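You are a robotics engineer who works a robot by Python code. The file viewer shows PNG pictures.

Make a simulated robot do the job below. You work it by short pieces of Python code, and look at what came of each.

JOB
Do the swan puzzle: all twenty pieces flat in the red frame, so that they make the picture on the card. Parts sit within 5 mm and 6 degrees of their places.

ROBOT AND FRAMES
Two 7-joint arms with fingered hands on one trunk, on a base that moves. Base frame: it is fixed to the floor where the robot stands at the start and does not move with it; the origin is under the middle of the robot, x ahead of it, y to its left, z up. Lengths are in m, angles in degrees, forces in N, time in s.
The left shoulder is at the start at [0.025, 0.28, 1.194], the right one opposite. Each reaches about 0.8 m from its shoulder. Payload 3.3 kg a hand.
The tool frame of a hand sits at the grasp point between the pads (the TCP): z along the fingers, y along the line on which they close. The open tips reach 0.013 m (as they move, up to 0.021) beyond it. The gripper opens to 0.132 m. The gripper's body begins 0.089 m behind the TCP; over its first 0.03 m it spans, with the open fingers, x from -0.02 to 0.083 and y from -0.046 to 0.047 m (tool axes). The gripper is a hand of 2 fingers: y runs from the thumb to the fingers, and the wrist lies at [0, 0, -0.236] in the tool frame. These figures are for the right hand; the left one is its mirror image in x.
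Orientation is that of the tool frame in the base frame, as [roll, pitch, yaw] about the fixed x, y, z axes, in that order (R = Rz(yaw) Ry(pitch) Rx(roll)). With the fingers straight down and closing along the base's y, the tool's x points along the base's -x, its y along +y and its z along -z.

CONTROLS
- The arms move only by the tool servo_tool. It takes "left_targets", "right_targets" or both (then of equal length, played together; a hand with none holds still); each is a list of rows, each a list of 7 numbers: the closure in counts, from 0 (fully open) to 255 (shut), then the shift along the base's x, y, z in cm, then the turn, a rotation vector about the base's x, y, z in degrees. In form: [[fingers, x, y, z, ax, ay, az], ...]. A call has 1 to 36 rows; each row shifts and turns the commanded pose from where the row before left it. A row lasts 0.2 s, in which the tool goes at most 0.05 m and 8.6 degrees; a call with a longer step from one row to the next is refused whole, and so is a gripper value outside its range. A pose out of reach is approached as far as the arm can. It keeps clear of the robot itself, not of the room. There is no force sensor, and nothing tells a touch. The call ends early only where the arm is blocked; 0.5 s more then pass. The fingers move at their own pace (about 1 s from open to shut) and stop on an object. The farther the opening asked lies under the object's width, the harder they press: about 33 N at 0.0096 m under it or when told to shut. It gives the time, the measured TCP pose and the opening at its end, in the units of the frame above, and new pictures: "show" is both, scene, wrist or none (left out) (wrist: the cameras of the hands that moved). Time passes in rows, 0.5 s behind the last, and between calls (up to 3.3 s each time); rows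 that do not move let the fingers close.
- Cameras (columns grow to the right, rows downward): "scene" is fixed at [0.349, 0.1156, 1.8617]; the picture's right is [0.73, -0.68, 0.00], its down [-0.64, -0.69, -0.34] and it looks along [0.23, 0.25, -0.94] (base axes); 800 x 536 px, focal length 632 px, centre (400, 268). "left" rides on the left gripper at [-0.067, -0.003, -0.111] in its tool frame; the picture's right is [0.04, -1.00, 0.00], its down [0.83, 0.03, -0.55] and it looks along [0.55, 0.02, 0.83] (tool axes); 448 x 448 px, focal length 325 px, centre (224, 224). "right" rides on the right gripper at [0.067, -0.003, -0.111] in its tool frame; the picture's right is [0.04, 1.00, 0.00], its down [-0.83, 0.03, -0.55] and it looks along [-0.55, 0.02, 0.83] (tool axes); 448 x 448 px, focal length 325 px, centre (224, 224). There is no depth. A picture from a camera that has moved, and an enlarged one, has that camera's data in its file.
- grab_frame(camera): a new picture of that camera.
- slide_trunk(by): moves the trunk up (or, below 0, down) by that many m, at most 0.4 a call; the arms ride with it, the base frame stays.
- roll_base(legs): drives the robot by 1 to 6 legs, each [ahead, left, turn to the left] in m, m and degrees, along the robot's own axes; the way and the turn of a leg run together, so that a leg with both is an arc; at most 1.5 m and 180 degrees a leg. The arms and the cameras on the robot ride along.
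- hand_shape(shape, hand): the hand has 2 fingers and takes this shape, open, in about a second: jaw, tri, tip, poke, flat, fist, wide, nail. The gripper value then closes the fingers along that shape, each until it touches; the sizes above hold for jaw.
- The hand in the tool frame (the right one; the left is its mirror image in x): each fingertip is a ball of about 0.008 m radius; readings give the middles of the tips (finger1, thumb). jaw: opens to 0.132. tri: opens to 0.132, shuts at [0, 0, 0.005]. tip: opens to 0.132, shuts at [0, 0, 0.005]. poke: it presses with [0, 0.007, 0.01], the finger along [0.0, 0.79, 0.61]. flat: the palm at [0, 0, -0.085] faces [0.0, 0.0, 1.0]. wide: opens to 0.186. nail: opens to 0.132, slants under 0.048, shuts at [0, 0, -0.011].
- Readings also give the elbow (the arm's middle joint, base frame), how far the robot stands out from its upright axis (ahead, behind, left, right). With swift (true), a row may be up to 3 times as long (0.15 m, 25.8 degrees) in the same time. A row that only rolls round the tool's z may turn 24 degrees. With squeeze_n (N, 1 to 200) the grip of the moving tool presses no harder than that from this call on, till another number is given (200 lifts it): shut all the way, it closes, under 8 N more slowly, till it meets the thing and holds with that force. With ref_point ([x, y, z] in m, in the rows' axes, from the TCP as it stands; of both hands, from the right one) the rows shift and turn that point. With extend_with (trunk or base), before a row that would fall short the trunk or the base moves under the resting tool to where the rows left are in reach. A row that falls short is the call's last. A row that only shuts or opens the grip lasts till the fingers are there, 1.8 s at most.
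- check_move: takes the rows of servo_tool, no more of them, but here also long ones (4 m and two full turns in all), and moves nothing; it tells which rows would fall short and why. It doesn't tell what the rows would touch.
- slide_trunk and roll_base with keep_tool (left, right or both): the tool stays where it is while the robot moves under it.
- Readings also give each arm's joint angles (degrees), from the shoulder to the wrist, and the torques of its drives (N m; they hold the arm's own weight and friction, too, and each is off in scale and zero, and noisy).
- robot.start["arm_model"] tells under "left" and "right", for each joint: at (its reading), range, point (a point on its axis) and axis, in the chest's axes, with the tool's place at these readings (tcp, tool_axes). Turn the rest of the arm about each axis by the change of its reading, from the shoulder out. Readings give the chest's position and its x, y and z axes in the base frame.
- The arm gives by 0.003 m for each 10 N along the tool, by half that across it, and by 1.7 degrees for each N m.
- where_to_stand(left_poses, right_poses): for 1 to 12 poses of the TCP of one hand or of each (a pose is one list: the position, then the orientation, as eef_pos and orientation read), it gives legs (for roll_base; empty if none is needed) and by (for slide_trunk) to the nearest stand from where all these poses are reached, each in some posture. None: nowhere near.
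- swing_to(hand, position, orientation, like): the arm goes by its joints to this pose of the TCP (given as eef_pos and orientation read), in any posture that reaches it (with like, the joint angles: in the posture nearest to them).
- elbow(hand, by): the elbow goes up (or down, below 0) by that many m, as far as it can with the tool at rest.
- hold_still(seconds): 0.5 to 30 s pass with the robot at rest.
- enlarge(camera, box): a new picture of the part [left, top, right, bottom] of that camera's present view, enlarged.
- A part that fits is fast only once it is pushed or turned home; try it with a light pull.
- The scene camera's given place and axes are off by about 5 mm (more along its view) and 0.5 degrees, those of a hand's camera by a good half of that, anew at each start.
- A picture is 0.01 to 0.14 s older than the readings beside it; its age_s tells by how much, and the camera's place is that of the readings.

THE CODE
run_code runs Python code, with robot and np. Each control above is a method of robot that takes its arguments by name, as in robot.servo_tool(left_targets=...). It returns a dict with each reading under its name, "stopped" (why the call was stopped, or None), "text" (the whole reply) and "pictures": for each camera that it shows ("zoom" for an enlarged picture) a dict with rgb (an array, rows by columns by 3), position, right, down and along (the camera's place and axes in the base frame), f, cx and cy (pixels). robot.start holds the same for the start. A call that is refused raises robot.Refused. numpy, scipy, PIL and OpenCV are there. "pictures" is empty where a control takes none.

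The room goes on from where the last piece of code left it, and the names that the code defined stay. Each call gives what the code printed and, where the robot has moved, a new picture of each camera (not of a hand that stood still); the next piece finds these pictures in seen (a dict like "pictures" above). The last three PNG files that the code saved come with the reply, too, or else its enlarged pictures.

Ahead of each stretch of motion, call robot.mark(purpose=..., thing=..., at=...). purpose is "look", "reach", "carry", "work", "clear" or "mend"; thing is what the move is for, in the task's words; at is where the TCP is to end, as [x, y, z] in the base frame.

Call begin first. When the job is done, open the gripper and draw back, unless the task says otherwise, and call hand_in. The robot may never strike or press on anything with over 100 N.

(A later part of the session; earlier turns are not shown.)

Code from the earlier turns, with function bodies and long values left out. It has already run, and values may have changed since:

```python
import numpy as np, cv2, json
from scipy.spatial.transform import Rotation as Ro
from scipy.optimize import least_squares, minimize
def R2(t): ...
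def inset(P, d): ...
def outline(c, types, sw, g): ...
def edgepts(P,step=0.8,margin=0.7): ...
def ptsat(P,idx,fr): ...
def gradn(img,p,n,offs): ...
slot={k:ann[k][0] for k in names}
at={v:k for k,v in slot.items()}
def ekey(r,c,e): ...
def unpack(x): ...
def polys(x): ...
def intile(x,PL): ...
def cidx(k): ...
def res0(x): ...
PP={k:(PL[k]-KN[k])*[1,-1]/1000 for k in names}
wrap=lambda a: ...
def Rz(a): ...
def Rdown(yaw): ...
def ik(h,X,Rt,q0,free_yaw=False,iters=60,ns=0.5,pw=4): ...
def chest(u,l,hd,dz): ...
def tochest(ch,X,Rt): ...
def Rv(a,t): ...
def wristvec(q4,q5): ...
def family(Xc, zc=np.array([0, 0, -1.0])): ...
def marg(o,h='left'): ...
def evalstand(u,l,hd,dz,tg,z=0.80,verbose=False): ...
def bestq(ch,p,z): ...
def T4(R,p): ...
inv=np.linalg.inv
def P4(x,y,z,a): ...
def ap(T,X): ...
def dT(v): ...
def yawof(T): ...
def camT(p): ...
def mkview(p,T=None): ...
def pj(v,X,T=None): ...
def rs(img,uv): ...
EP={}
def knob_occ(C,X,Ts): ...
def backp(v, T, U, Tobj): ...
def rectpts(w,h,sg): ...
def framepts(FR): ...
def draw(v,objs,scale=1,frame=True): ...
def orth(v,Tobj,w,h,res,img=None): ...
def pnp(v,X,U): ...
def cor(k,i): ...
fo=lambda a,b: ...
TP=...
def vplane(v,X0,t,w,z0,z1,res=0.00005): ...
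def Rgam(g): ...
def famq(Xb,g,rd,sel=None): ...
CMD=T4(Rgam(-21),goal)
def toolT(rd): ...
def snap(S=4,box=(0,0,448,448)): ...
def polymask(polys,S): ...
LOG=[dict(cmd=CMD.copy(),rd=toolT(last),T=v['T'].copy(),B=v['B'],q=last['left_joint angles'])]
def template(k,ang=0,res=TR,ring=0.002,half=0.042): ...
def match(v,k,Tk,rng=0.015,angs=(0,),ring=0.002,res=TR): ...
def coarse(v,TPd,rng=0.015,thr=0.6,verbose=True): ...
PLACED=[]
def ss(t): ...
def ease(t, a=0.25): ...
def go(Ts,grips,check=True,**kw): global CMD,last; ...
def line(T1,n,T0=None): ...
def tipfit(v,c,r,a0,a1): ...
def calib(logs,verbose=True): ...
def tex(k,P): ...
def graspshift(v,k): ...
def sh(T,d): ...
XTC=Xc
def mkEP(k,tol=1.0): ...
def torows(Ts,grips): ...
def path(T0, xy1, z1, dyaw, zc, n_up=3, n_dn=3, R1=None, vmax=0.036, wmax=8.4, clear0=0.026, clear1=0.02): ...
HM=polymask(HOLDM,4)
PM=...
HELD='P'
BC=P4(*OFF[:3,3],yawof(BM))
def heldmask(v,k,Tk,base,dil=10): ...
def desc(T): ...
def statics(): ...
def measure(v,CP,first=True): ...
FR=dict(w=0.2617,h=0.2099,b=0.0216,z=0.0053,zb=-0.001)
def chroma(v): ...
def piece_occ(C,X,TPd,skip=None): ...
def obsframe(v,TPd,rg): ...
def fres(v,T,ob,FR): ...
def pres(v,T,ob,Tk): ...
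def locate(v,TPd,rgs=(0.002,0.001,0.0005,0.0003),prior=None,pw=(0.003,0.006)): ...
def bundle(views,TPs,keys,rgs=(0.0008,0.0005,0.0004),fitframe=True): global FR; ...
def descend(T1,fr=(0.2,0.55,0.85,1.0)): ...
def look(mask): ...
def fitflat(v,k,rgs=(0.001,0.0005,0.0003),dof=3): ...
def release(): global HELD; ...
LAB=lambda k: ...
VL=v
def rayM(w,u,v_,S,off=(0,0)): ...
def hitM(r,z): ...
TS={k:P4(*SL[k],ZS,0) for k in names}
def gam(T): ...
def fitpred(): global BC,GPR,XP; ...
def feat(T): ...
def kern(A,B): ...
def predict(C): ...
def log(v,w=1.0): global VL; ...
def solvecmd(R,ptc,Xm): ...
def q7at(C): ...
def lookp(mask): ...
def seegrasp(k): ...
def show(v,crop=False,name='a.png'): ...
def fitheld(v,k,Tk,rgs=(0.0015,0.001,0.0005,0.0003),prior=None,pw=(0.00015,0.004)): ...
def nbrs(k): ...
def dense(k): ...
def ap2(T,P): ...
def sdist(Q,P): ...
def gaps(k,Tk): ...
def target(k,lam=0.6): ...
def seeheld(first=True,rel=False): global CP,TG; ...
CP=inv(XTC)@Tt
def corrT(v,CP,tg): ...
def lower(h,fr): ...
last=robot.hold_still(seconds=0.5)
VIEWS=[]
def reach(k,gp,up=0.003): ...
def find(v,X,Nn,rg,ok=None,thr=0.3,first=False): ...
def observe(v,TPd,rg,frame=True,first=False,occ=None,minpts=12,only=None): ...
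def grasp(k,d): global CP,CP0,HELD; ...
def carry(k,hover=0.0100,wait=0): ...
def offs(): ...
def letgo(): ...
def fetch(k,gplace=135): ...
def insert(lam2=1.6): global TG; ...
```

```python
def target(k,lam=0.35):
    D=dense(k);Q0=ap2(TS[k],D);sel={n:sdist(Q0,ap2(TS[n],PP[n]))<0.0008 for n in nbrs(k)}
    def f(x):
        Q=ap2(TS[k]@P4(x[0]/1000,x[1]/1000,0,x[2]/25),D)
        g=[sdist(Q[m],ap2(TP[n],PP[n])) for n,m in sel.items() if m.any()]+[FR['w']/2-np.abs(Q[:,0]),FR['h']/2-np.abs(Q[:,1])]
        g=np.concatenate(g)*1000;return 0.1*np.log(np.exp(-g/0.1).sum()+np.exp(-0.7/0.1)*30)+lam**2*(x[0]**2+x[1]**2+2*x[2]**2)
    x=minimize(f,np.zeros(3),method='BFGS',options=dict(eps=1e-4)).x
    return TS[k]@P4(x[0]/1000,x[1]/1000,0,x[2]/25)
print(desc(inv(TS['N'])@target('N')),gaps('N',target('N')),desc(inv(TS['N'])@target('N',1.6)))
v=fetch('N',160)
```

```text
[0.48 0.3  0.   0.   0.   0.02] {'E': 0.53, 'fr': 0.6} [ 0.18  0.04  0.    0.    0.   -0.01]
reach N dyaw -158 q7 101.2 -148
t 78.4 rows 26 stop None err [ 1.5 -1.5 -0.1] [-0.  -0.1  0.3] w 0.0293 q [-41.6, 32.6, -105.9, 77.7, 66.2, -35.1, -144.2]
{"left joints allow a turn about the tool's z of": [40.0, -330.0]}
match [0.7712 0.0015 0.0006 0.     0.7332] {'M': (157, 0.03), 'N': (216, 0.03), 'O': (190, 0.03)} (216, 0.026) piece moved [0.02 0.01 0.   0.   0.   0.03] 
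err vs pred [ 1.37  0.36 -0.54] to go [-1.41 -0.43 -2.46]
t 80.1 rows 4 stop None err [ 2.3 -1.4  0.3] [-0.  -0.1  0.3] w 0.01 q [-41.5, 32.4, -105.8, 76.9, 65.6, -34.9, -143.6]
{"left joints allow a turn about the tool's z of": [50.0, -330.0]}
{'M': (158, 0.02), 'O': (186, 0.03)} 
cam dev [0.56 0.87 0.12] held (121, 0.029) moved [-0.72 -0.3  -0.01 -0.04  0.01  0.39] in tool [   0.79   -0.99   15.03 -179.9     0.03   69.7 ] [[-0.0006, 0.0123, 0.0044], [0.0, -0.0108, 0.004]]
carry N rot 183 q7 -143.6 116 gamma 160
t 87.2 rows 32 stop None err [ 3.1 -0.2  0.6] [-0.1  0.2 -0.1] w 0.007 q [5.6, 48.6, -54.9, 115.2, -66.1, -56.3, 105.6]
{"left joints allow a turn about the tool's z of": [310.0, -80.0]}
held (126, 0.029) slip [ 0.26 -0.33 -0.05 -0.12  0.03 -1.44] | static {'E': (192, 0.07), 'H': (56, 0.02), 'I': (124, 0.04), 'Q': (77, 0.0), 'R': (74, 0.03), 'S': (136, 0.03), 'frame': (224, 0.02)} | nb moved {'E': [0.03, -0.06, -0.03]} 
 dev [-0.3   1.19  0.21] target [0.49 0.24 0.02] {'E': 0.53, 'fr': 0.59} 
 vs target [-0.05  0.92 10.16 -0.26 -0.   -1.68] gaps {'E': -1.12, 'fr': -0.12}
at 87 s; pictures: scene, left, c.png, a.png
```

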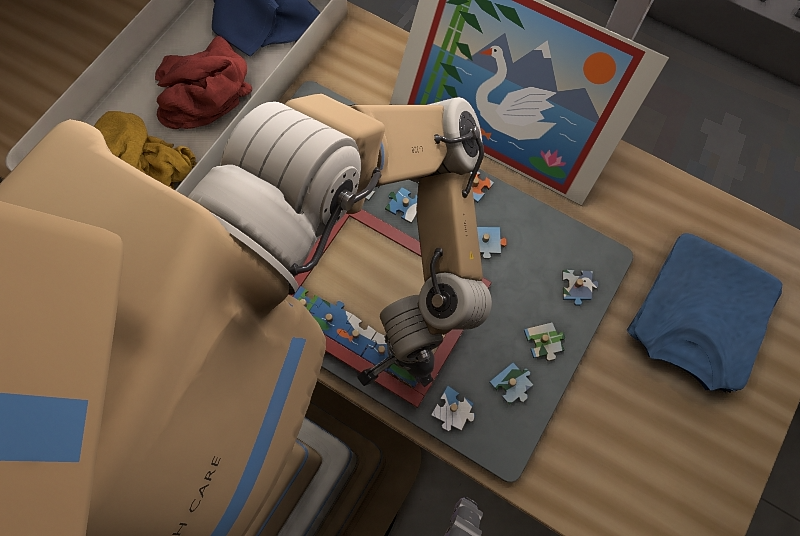

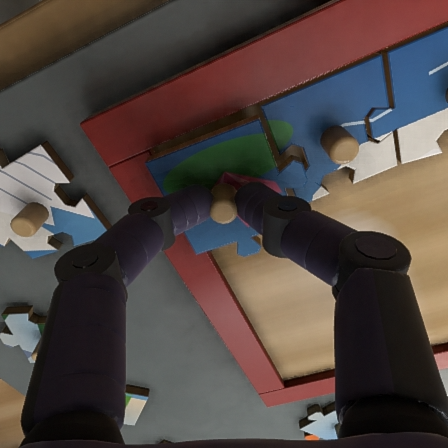

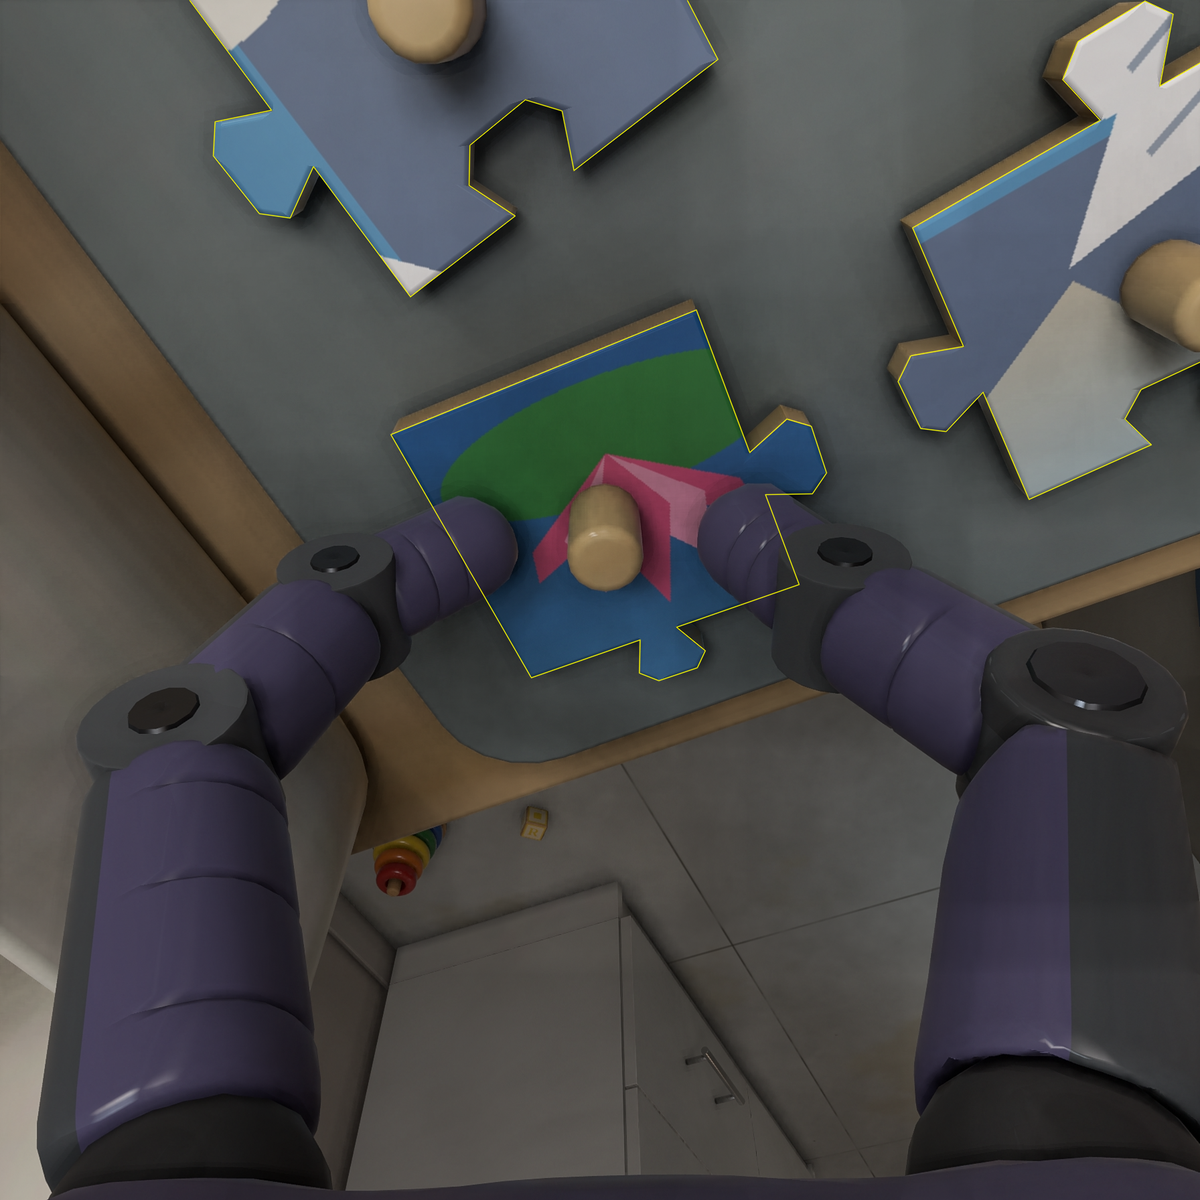

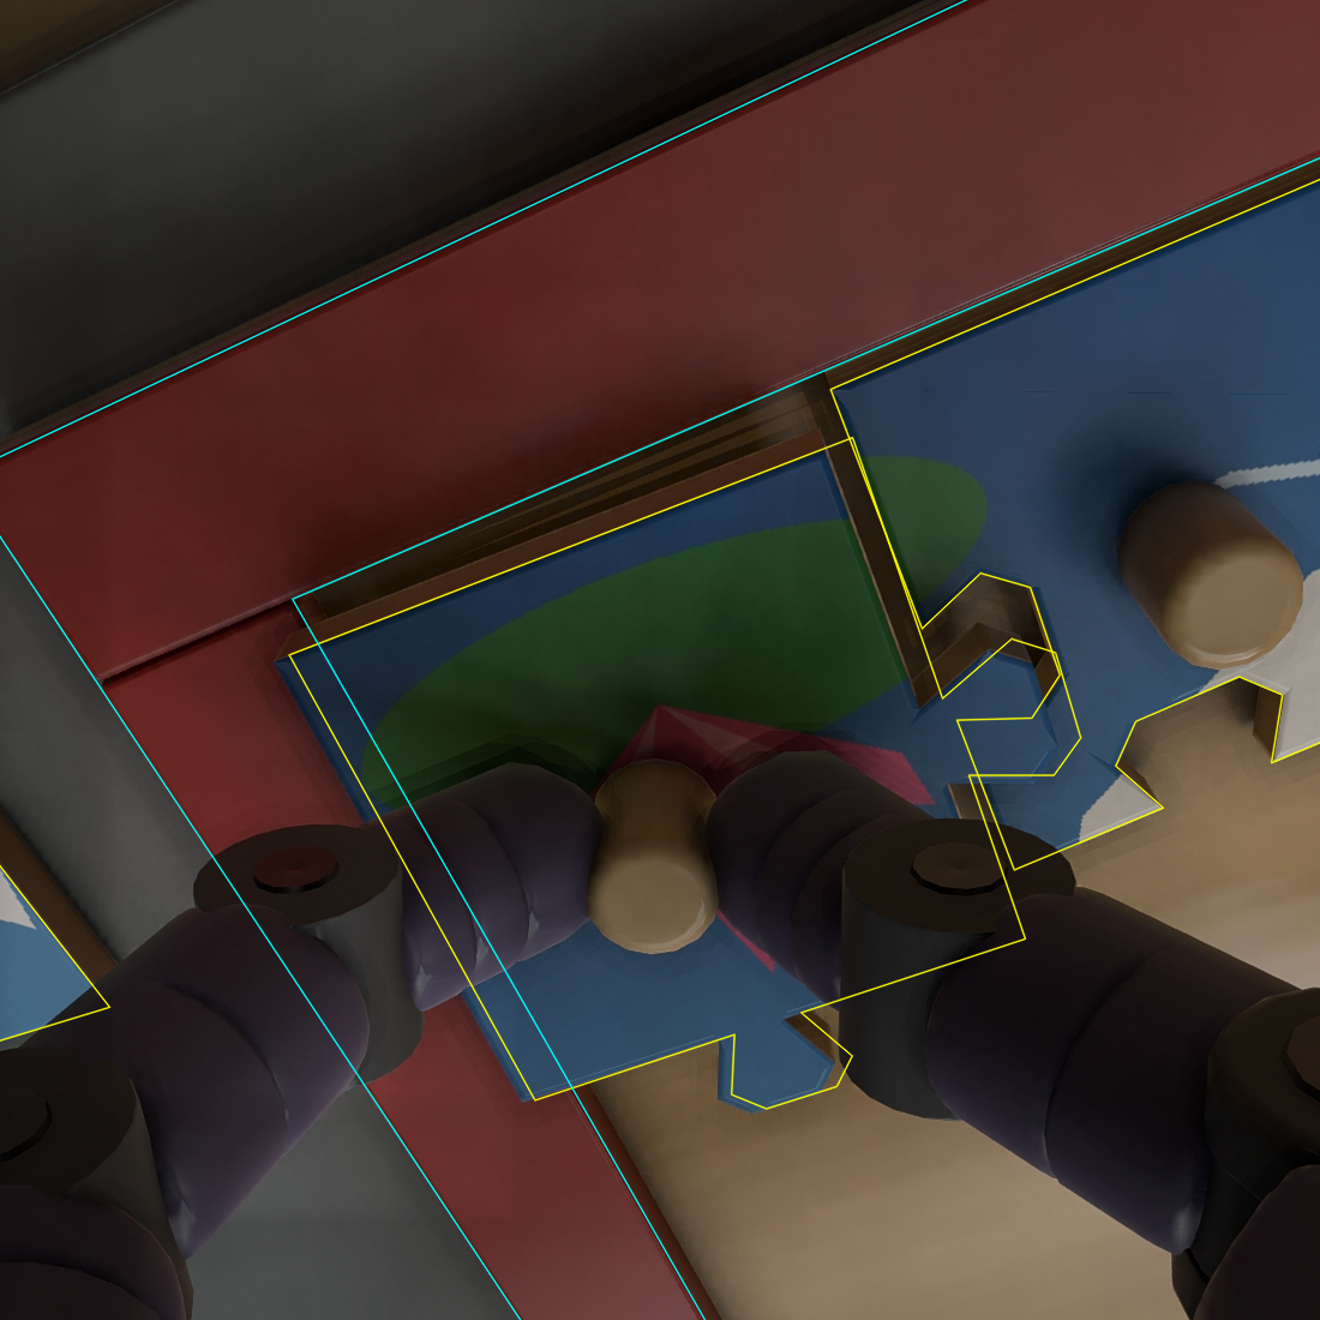

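```python
def search(v,k,Tk,rng=0.003,angs=np.radians(np.arange(-3,3.1,0.75)),step=0.0003):
    X0_,N0=EP[k][0][::2],EP[k][1][::2];best=(-9,)
    g=np.arange(-rng,rng+1e-6,step);DX,DY=np.meshgrid(g,g);D=np.stack([DX.ravel(),DY.ravel(),0*DX.ravel()],1)
    gb=v.setdefault('gb',cv2.GaussianBlur(v['g'],(0,0),1.2))
    for a in angs:
        R=Rz(np.degrees(a));X=X0_@R.T;Nn=N0@R.T
        ok=~knob_occ(v['T'][:3,3],ap(Tk,X),[Tk])
        if v['mask'] is not None: ok&=rs(v['mask'],pj(v,ap(Tk,X)))[:,0]==0
        X=X[ok];Nn=Nn[ok];P=X[None]+D[:,None]
        c=[rs(gb,pj(v,ap(Tk,P+Nn*o))) for o in (-0.0012,-0.0003,0.0003)]
        Df=lambda d:np.sqrt((((d-d.mean(-1,keepdims=True))**2).sum(-1)+d.mean(-1)**2)*1.5)
        sc_=np.clip(Df(c[2]-c[0])-Df(c[1]-c[0]),-1.5,1.5).mean(1);j=sc_.argmax()
        if sc_[j]>best[0]:best=(float(sc_[j]),*D[j,:2],a)
    return best
def inl(v,k,Tk):
    X=ap(Tk,EP[k][0]);u=pj(v,X);ok=~knob_occ(v['T'][:3,3],X,[Tk])&(rs(v['mask'],u)[:,0]==0)&(u.min(1)>5)&(u.max(1)<1787)
    o=observe(v,{k:Tk},0.0004,frame=False).get(k)
    return 0 if o is None else round(float((np.abs(pres(v,v['T'],o,Tk))<0.00015).sum()/max(1,ok.sum())),2)
v['mask']=HM;Tk=v['T']@CP;print(inl(v,'N',Tk))
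b=search(v,'N',Tk);print(b);Tk=Tk@P4(b[1],b[2],0,b[3])
T1,inf=fitheld(v,'N',Tk,(0.001,0.0005,0.0003),pw=(0.01,0.2));print(inf,inl(v,'N',T1),desc(XTC@inv(v['T'])@T1))
T2,inf=fitheld(v,'N',Tk,(0.001,0.0005,0.0003));print(inf,inl(v,'N',T2),desc(XTC@inv(v['T'])@T2))
CP=inv(v['T'])@T1;CP0=CP.copy();show(v,True)
```

```text
0.54
(1.3033889532089233, np.float64(0.0017999999999999986), np.float64(-8.673617379884035e-19), np.float64(0.013089969389957472))
(198, 0.029) 0.96 [   1.56    1.28   15.73 -179.29   -1.81   70.56]
(164, 0.025) 0.61 [  1.33   1.53  15.1  179.93  -0.07  71.09]
at 87 s; pictures: a.png
```

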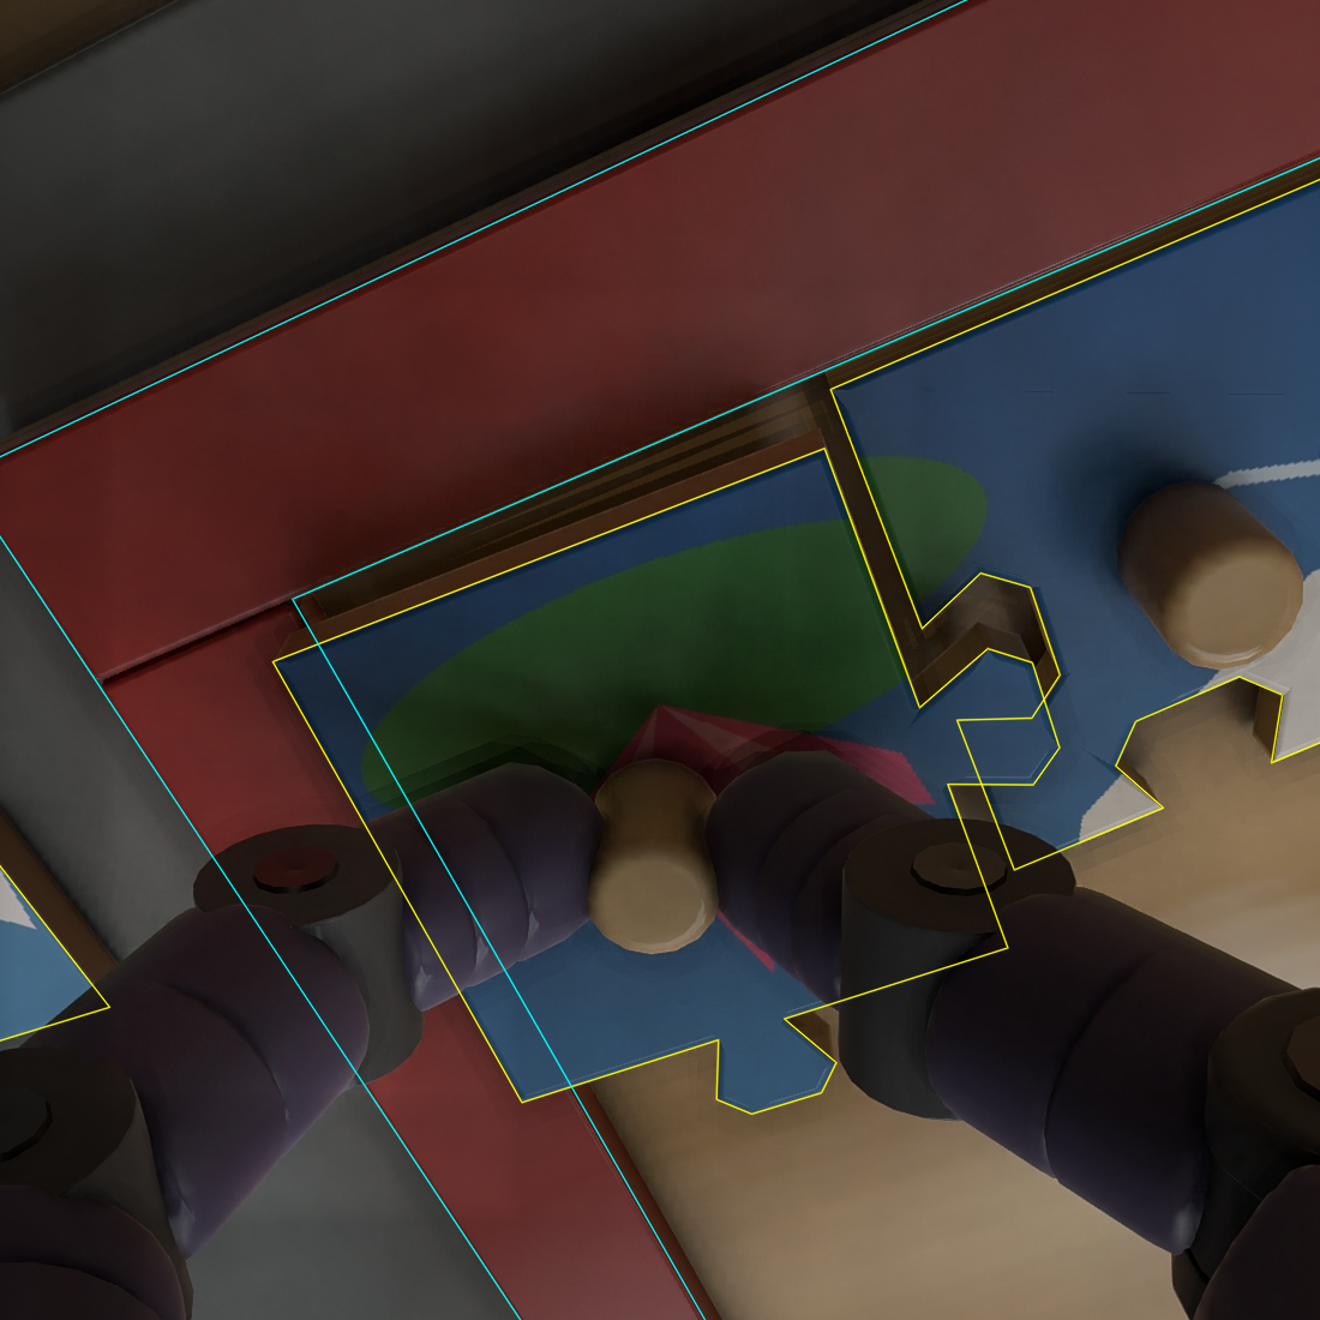

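```python
def robheld(v,k,Tk,prior,wide):
    if wide or inl(v,k,Tk)<0.7:
        b=search(v,k,Tk);Tk=Tk@P4(b[1],b[2],0,b[3])
    Ta,ia=fitheld(v,k,Tk,(0.0007,0.0004,0.0003),prior=prior);Tb,ib=fitheld(v,k,Tk,(0.001,0.0005,0.0003),pw=(0.01,0.2))
    fa,fb=inl(v,k,Ta),inl(v,k,Tb)
    return (Tb,(*ib,fb,'free')) if fb>fa+0.07 else (Ta,(*ia,fa,'prior'))
def grasp(k,d):
    global HELD,CP,CP0
    C=sh(CMD,BC[:3,:3]@d);go([C]+[C.copy() for _ in range(3)],[200,255,255,255],squeeze_n=8);HELD=k
    v=lookp(HM);v['T']=VL['T'].copy();v['T'][:3,3]+=d;T0=v['T'].copy()
    Tk,inf=robheld(v,k,TP[k],TP[k],True);v['mask']=heldmask(v,k,Tk,HM,6)
    info=locate(v,statics(),(0.0015,0.001,0.0005,0.0003),pw=(0.0007,0.0015));v['mask']=HM
    Tk,inf=robheld(v,k,v['T']@inv(T0)@Tk,TP[k],False);CP=inv(v['T'])@Tk;CP0=CP.copy()
    print(info,'\ncam dev',((v['T']@inv(XTC)-T0@inv(XTC))[:3,3]*1000).round(2),'held',inf,'moved',desc(inv(TP[k])@Tk),'in tool',desc(XTC@CP));log(v,0.5);show(v,True)
    assert 0.005<last['left_grip_width']<0.0125 and inf[2]>0.75
    return v
def seeheld(first=True,rel=False,v=None):
    global CP,CP0,TG
    k=HELD
    if v is None:
        v=lookp(HM)
        if rel: v['T']=VL['T']@inv(VL['cmd']@XTC)@CMD@XTC
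    v['mask']=HM;T0=v['T'].copy()
    Tk,inf=robheld(v,k,v['T']@CP,v['T']@CP0,first);dC=desc(inv(CP)@inv(v['T'])@Tk);CP=inv(v['T'])@Tk
    if inf[3]=='free':CP0=CP.copy()
    v['mask']=heldmask(v,k,Tk,HM,6)
    info=locate(v,statics(),(0.0025,0.0015,0.0008,0.0004,0.0003) if first else (0.0015,0.0008,0.0004,0.0003),pw=(0.002,0.004) if first else (0.001,0.003))
    nb={}
    for n in nbrs(k)[:2]:
        if n in v['obs'] and len(v['obs'][n][2])>70:
            Tn=TP[n].copy();fitflat(v,n,(0.0006,0.0003));nb[n]=desc(inv(Tn)@TP[n])[[0,1,5]].tolist()+[inl(v,n,TP[n])]
    TG=target(k);Tp=v['T']@CP
    print(' held',inf,'slip',dC,'| n',{a:b[0] for a,b in info.items()},'| nb',nb,'\n dev',((v['T']@CP-T0@CP)[:3,3]*1000).round(2),'target',desc(inv(TS[k])@TG)[[0,1,5]],gaps(k,TG),'\n vs target',desc(inv(TG)@Tp),'gaps',gaps(k,Tp))
    log(v,1.0 if first else 0.5);show(v,True)
    assert inf[2]>0.7 and all(x[3]>0.6 for x in nb.values()),'poor fit'
    return v
def corrT(v,CP,tg):
    Tp=v['T']@CP;m=np.array([0,0,-0.004])
    rv=Ro.from_matrix(tg[:3,:3]@Tp[:3,:3].T).as_rotvec()
    if np.hypot(rv[0],rv[1])<np.radians(0.7): rv[:2]=0
    d=BC[:3,:3]@(ap(tg,m)-ap(Tp,m));pt=ap(XTC@CP,m);R1=Ro.from_rotvec(BC[:3,:3]@rv).as_matrix()@CMD[:3,:3]
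    return T4(R1,ap(CMD,pt)+d-R1@pt)
def insert(lam2=1.0):
    global TG
    lower(0.0083,(0.7,1.0));v=seeheld(False,True);o,e=offs()
    if o>0.6 or abs(e[5])>0.7:
        lower(0.0078,(1.0,1.0));v=seeheld(False,True);o,e=offs()
    assert o<0.6 and 7.2<e[2]<9.2 and max(abs(e[3]),abs(e[4]))<1.2
    lower(0.004,(0.08,0.55,1.0));v=seeheld(False,True);o,e=offs()
    assert e[2]<4.9 and max(abs(e[3]),abs(e[4]))<1.2,'not in'
    TG=target(HELD,lam2);ey=float(np.clip(((XTC@CP)[1,3]-0.0001)*0.3,-0.0003,0.0003));TG=sh(TG,(v['T']@inv(XTC))[:3,1]*[1,1,0]*ey)
    print('final aim',desc(inv(TS[HELD])@TG)[[0,1,5]],'ey',round(ey*1000,2))
    lower(0.0001,(0.6,1.0,1.0));v=seeheld(False,True);o,e=offs()
    assert e[2]<1.0 and max(abs(e[3]),abs(e[4]))<1.2,'not down'
    return v
LOG.pop();v=seeheld(False,v=v)
v=insert();v=letgo();print({k:desc(inv(TS[k])@TP[k])[[0,1,5]].tolist() for k in PLACED})
```

```text
held (198, 0.032, 0.96, 'prior') slip [ 0.    0.   -0.    0.    0.01  0.  ] | n {'E': 226, 'H': 56, 'I': 125, 'Q': 77, 'R': 74, 'S': 136, 'frame': 226} | nb {'E': [0.01, -0.01, 0.0, 0.91]} 
 dev [ 0.   -0.01 -0.02] target [0.5  0.24 0.02] {'E': 0.53, 'fr': 0.59} 
 vs target [ 2.09  1.17  9.48  0.48  1.8  -1.1 ] gaps {'E': -1.78, 'fr': -2.0}
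lower [-1.73  2.18 -1.24]
t 88.1 rows 2 stop None err [ 2.6 -0.3  0.7] [ 0.3  0.3 -0.1] w 0.007 q [3.0, 50.2, -55.2, 116.3, -58.9, -57.5, 101.3]
{"left joints allow a turn about the tool's z of": [290.0, -250.0]}
 held (197, 0.028, 0.94, 'prior') slip [-0.02 -0.02  0.01 -0.03 -0.01 -0.05] | n {'E': 177, 'H': 55, 'I': 124, 'Q': 71, 'R': 64, 'S': 146, 'frame': 213} | nb {'E': [0.0, -0.0, 0.01, 0.88]} 
 dev [-0.05  0.12 -0.33] target [0.5  0.24 0.03] {'E': 0.52, 'fr': 0.58} 
 vs target [-0.08  0.09  7.99 -0.03  0.21 -0.02] gaps {'E': 0.44, 'fr': 0.67}
lower [-0.06 -0.12 -3.99]
t 88.9 rows 3 stop None err [ 2.8 -0.8  1.6] [ 0.3  0.3 -0.1] w 0.007 q [2.8, 50.1, -55.4, 115.4, -57.1, -57.3, 99.5]
{"left joints allow a turn about the tool's z of": [300.0, -240.0]}
 held (200, 0.031, 0.95, 'prior') slip [-0.01  0.    0.01  0.02  0.01 -0.01] | n {'E': 170, 'H': 40, 'I': 117, 'Q': 65, 'R': 55, 'S': 133, 'frame': 198} | nb {'E': [0.01, -0.0, -0.03, 0.9]} 
 dev [0.26 0.27 0.24] target [0.5  0.22 0.02] {'E': 0.53, 'fr': 0.58} 
 vs target [ 0.26  0.28  4.25 -0.04  0.23 -0.02] gaps {'E': 0.39, 'fr': 0.34}
final aim [ 0.67 -0.03 -0.01] ey 0.3
lower [-0.52 -0.07 -4.15]
t 89.6 rows 3 stop None err [ 2.1 -0.6  1.3] [ 0.3  0.3 -0.1] w 0.007 q [2.5, 49.8, -55.7, 114.5, -55.1, -57.2, 97.7]
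{"left joints allow a turn about the tool's z of": [300.0, -230.0]}
 held (205, 0.033, 0.98, 'prior') slip [ 0.15 -0.01  0.07  0.16  0.    0.08] | n {'E': 167, 'H': 25, 'I': 107, 'Q': 57, 'R': 47, 'S': 121, 'frame': 189} | nb {'E': [0.03, -0.03, -0.1, 0.89]} 
 dev [-0.22 -0.25  0.03] target [ 0.51  0.15 -0.01] {'E': 0.54, 'fr': 0.57} 
 vs target [ 0.09 -0.46  0.2   0.11  0.22  0.11] gaps {'E': 0.14, 'fr': 0.44}
t 91.6 rows 5 stop None err [ 2.6  1.2 -1.1] [-0.   0.4 -0.1] w 0.0292 q [5.3, 50.2, -53.8, 121.8, -71.3, -57.8, 113.6]
{"left joints allow a turn about the tool's z of": [300.0, -60.0]}
released N {'E': (252, 0.06), 'H': (99, 0.03), 'I': (154, 0.04), 'J': (73, 0.06), 'Q': (87, 0.02), 'R': (17, 0.02), 'S': (223, 0.03), 'frame': (294, 0.03)} (229, 0.02) 
 shift [ 0.08 -0.06 -0.  ] 6dof vs slot [ 0.63 -0.49  0.52  0.09  0.09  0.09] flat [ 0.69 -0.37  0.1 ] {'E': 0.05, 'fr': 0.36} nb {'E': [-0.02, -0.02, 0.03]}
{'P': [0.05, -0.22, -0.03], 'T': [-0.38, 0.34, 0.21], 'I': [-0.7, 0.49, -0.24], 'E': [0.6, 0.19, 0.04], 'N': [0.69, -0.37, 0.1]}
at 92 s; pictures: scene, left, a.png, b.png
```

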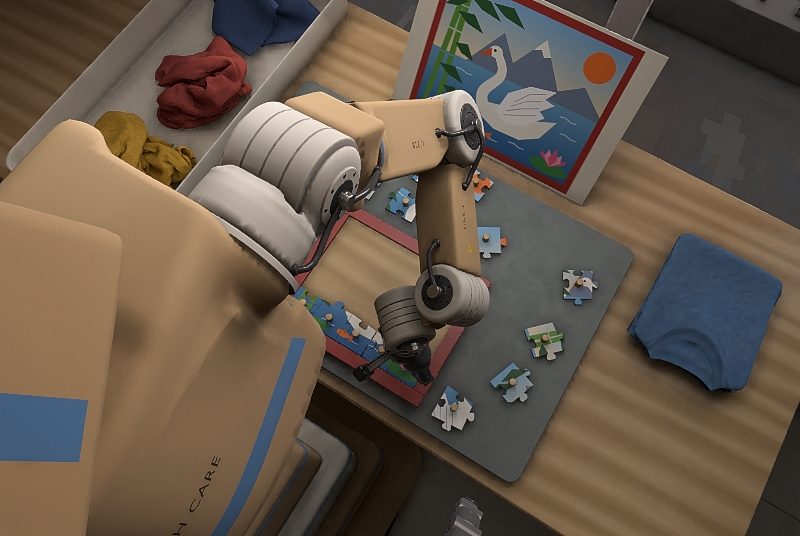

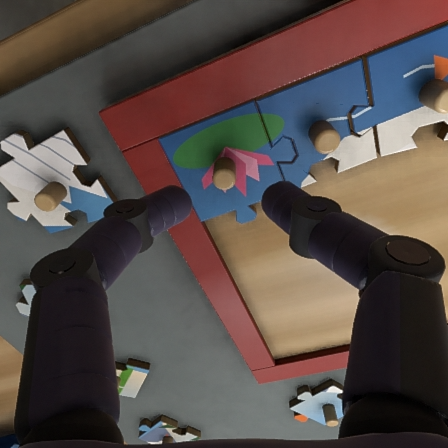

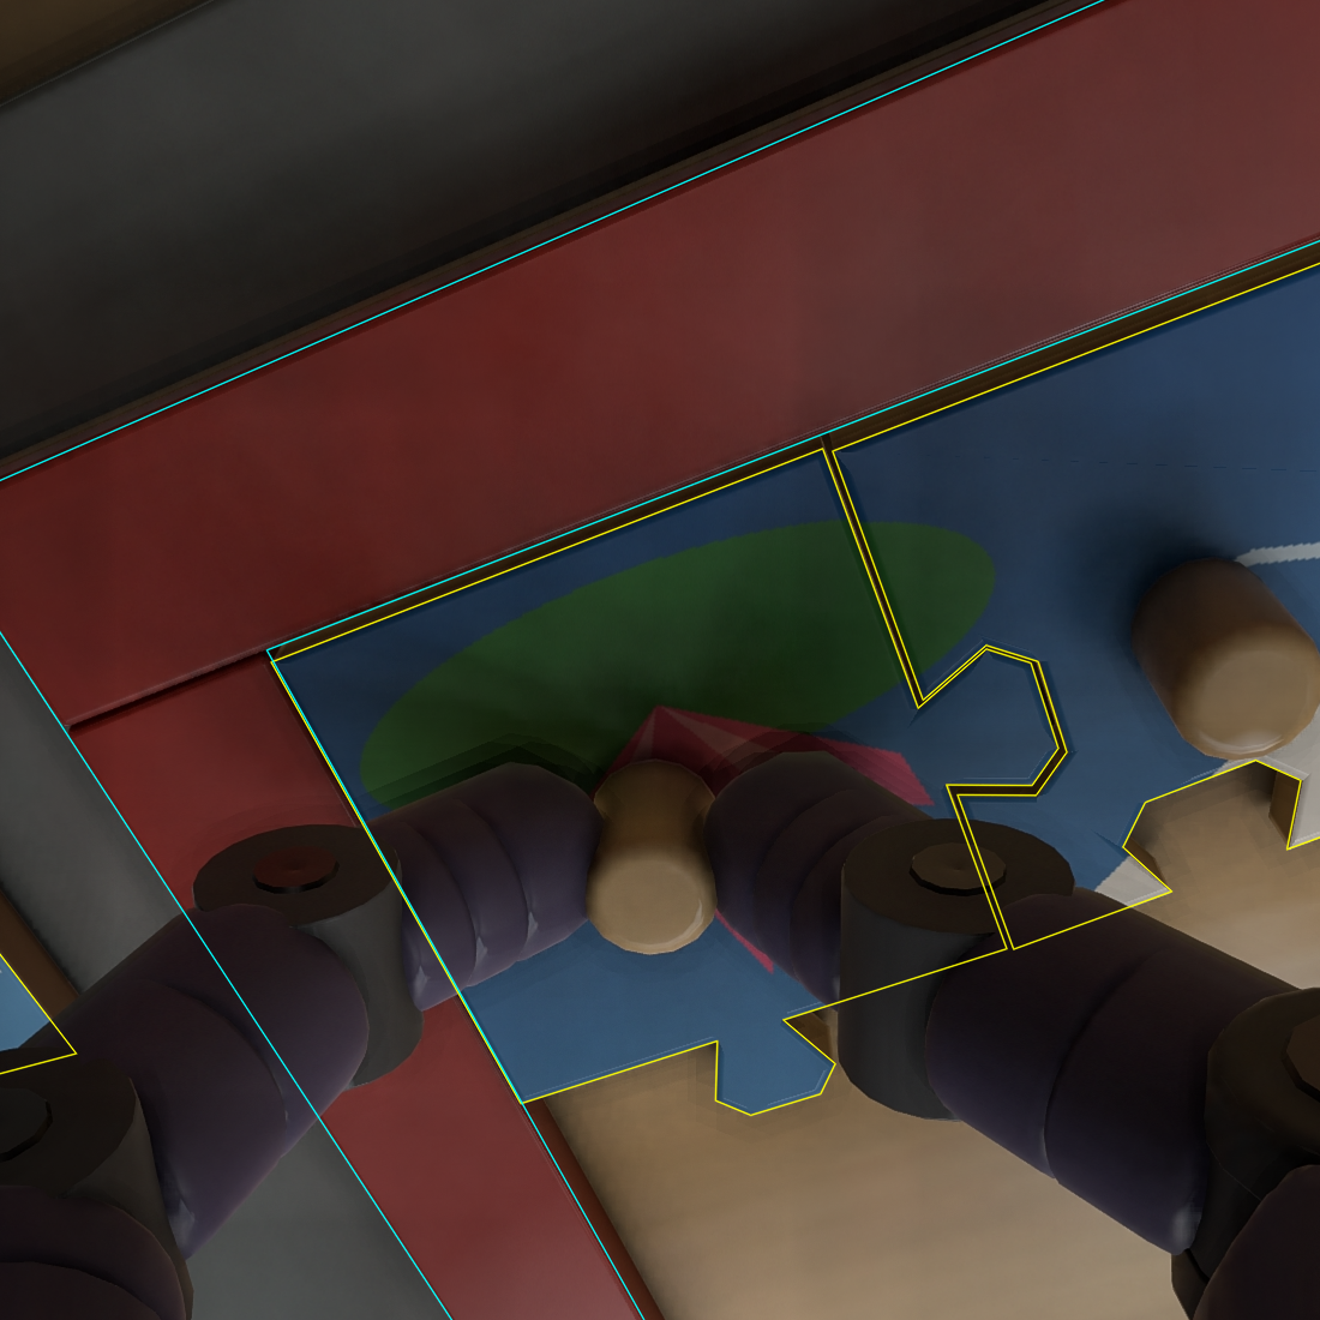

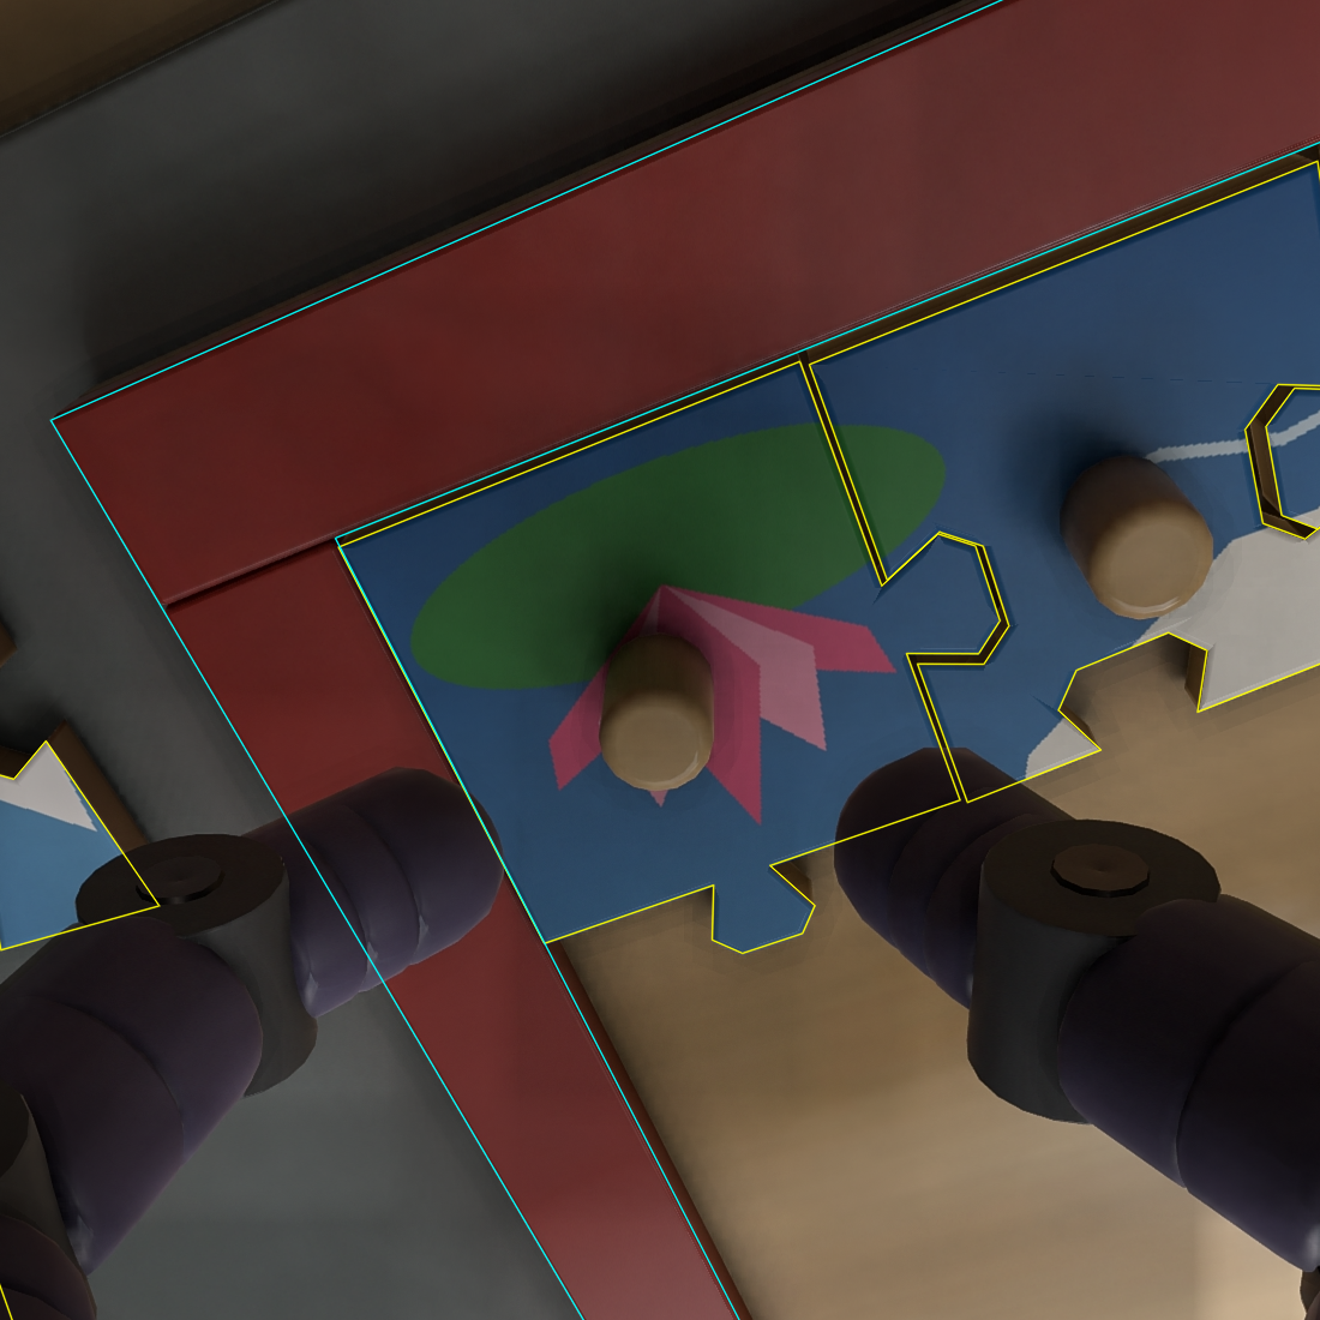

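```python
def finalaim(k):
    r,c=slot[k];e=desc(inv(TS[k])@target(k));o=0.55*e[:2]
    n=at.get((r+1,c+1))
    if n in PLACED and r>0: o=o+0.25*desc(inv(TS[n])@TP[n])[:2]
    if r==0:o=0.8*e[:2]
    return TS[k]@P4(o[0]/1000,o[1]/1000,0,np.radians(0.4*e[5]))
def insert():
    global TG
    lower(0.0081,(0.7,1.0));v=seeheld(False,True);o,e=offs()
    if o>0.6 or abs(e[5])>0.7:
        lower(0.0078,(1.0,1.0));v=seeheld(False,True);o,e=offs()
    assert o<0.6 and 7.1<e[2]<9.2 and max(abs(e[3]),abs(e[4]))<1.2
    lower(0.004,(0.08,0.55,1.0));v=seeheld(False,True);o,e=offs()
    assert e[2]<4.9 and max(abs(e[3]),abs(e[4]))<1.2,'not in'
    TG=finalaim(HELD);print('final aim',desc(inv(TS[HELD])@TG)[[0,1,5]])
    lower(0.0001,(0.6,1.0,1.0));v=seeheld(False,True);o,e=offs()
    assert e[2]<1.0 and max(abs(e[3]),abs(e[4]))<1.2,'not down'
    return v
def letgo():
    k=release();v=lookp(PM);v['T']=VL['T']@inv(VL['cmd']@XTC)@CMD@XTC
    info=locate(v,{a:T for a,T in TP.items() if a!=k},(0.002,0.0012,0.0007,0.0004,0.0003),pw=(0.0015,0.003))
    T0=TP[k].copy();fitflat(v,k,(0.001,0.0007,0.0005,0.0003));T1=TP[k].copy();f6=fitflat(v,k,(0.0003,),dof=6);T6=TP[k];TP[k]=T1
    nb={}
    for n in PLACED:
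        if n!=k and n in v['obs'] and len(v['obs'][n][2])>110 and np.linalg.norm(TP[n][:2,3]-T1[:2,3])<0.115:
            Tn=TP[n].copy();fitflat(v,n,(0.0006,0.0003));nb[n]=desc(inv(Tn)@TP[n])[[0,1,5]].tolist()+[inl(v,n,TP[n])]
    f=inl(v,k,T1)
    print('released',k,{a:b[0] for a,b in info.items()},f6,f,'\n shift',desc(inv(T0)@T1)[[0,1,5]],'6dof vs slot',desc(inv(TS[k])@T6),gaps(k,T1),'nb',nb)
    VIEWS.append((v,list(PLACED)));globals()['VL']=v;show(v,True,'b.png')
    print({k:desc(inv(TS[k])@TP[k])[[0,1,5]].tolist() for k in PLACED[-7:]})
    e=desc(inv(TS[k])@T6);assert abs(e[2])<1.0 and max(abs(e[3]),abs(e[4]))<1.5 and f>0.7,'not flat?'
    return v
def fetch(k,gplace=135):
    rot=wrap(-np.degrees(yawof(TP[k])));reach(k,(gplace-rot)%360);v,d=seegrasp(k)
    if not(np.hypot(d[0],d[1])<0.005 and -0.006<d[2]<0.001 and inl(v,k,TP[k])>0.75): show(v,False,'c.png');raise Exception('grasp view')
    v=grasp(k,d);carry(k);v=seeheld();return v
v=fetch('L')
```

```text
reach L dyaw -96 q7 113.6 -37
t 96.1 rows 19 stop None err [ 2.9 -0.5  1.1] [-0.  -0.   0.1] w 0.0292 q [-47.7, 54.4, -89.2, 79.2, 49.9, -16.4, -43.6]
{"left joints allow a turn about the tool's z of": [140.0, -220.0]}
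match [ 0.776   0.0012 -0.      0.      0.6937] {'K': (114, 0.04), 'L': (177, 0.04), 'M': (89, 0.03), 'O': (25, 0.0), 'frame': (87, 0.05)} (178, 0.032) piece moved [ 0.06 -0.01  0.    0.    0.    0.04] 
err vs pred [-0.57  1.39  0.02] to go [ 0.58 -1.44 -3.02]
t 97.6 rows 4 stop None err [ 2.3 -0.9  0. ] [-0.1  0.   0.1] w 0.0073 q [-47.4, 54.2, -89.1, 79.2, 49.5, -16.6, -43.6]
{"left joints allow a turn about the tool's z of": [140.0, -230.0]}
{'K': (103, 0.03), 'M': (98, 0.04), 'O': (45, 0.02), 'frame': (81, 0.05)} 
cam dev [ 1.22 -0.06  0.54] held (172, 0.031, 0.9, 'prior') moved [ 0.01 -0.09  0.02  0.09  0.03 -0.03] in tool [ -0.89  -0.07  15.42 179.95  -0.    44.98]
carry L rot 70 q7 -43.6 24 gamma 135
t 102.2 rows 19 stop None err [ 3.  -1.3 -0.3] [ 0.2  0.2 -0.2] w 0.0068 q [-36.3, 63.0, -72.0, 119.3, 30.5, -48.1, 12.7]
{"left joints allow a turn about the tool's z of": [190.0, -170.0]}
 held (174, 0.033, 0.86, 'prior') slip [-0.35 -0.2  -0.05 -0.02  0.1  -0.52] | n {'E': 66, 'I': 55, 'N': 59, 'P': 205, 'T': 171, 'frame': 266} | nb {'P': [0.01, 0.01, -0.04, 0.8], 'T': [-0.21, -0.03, -0.01, 0.77]} 
 dev [0.9  1.75 0.43] target [ 0.07 -0.04  0.02] {'P': 0.59, 'T': 0.38, 'fr': 1.15} 
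 vs target [ 0.53  1.54 10.39 -0.05  0.38 -0.82] gaps {'P': -0.1, 'T': 1.57, 'fr': 1.32}
at 102 s; pictures: scene, left, a.png
```

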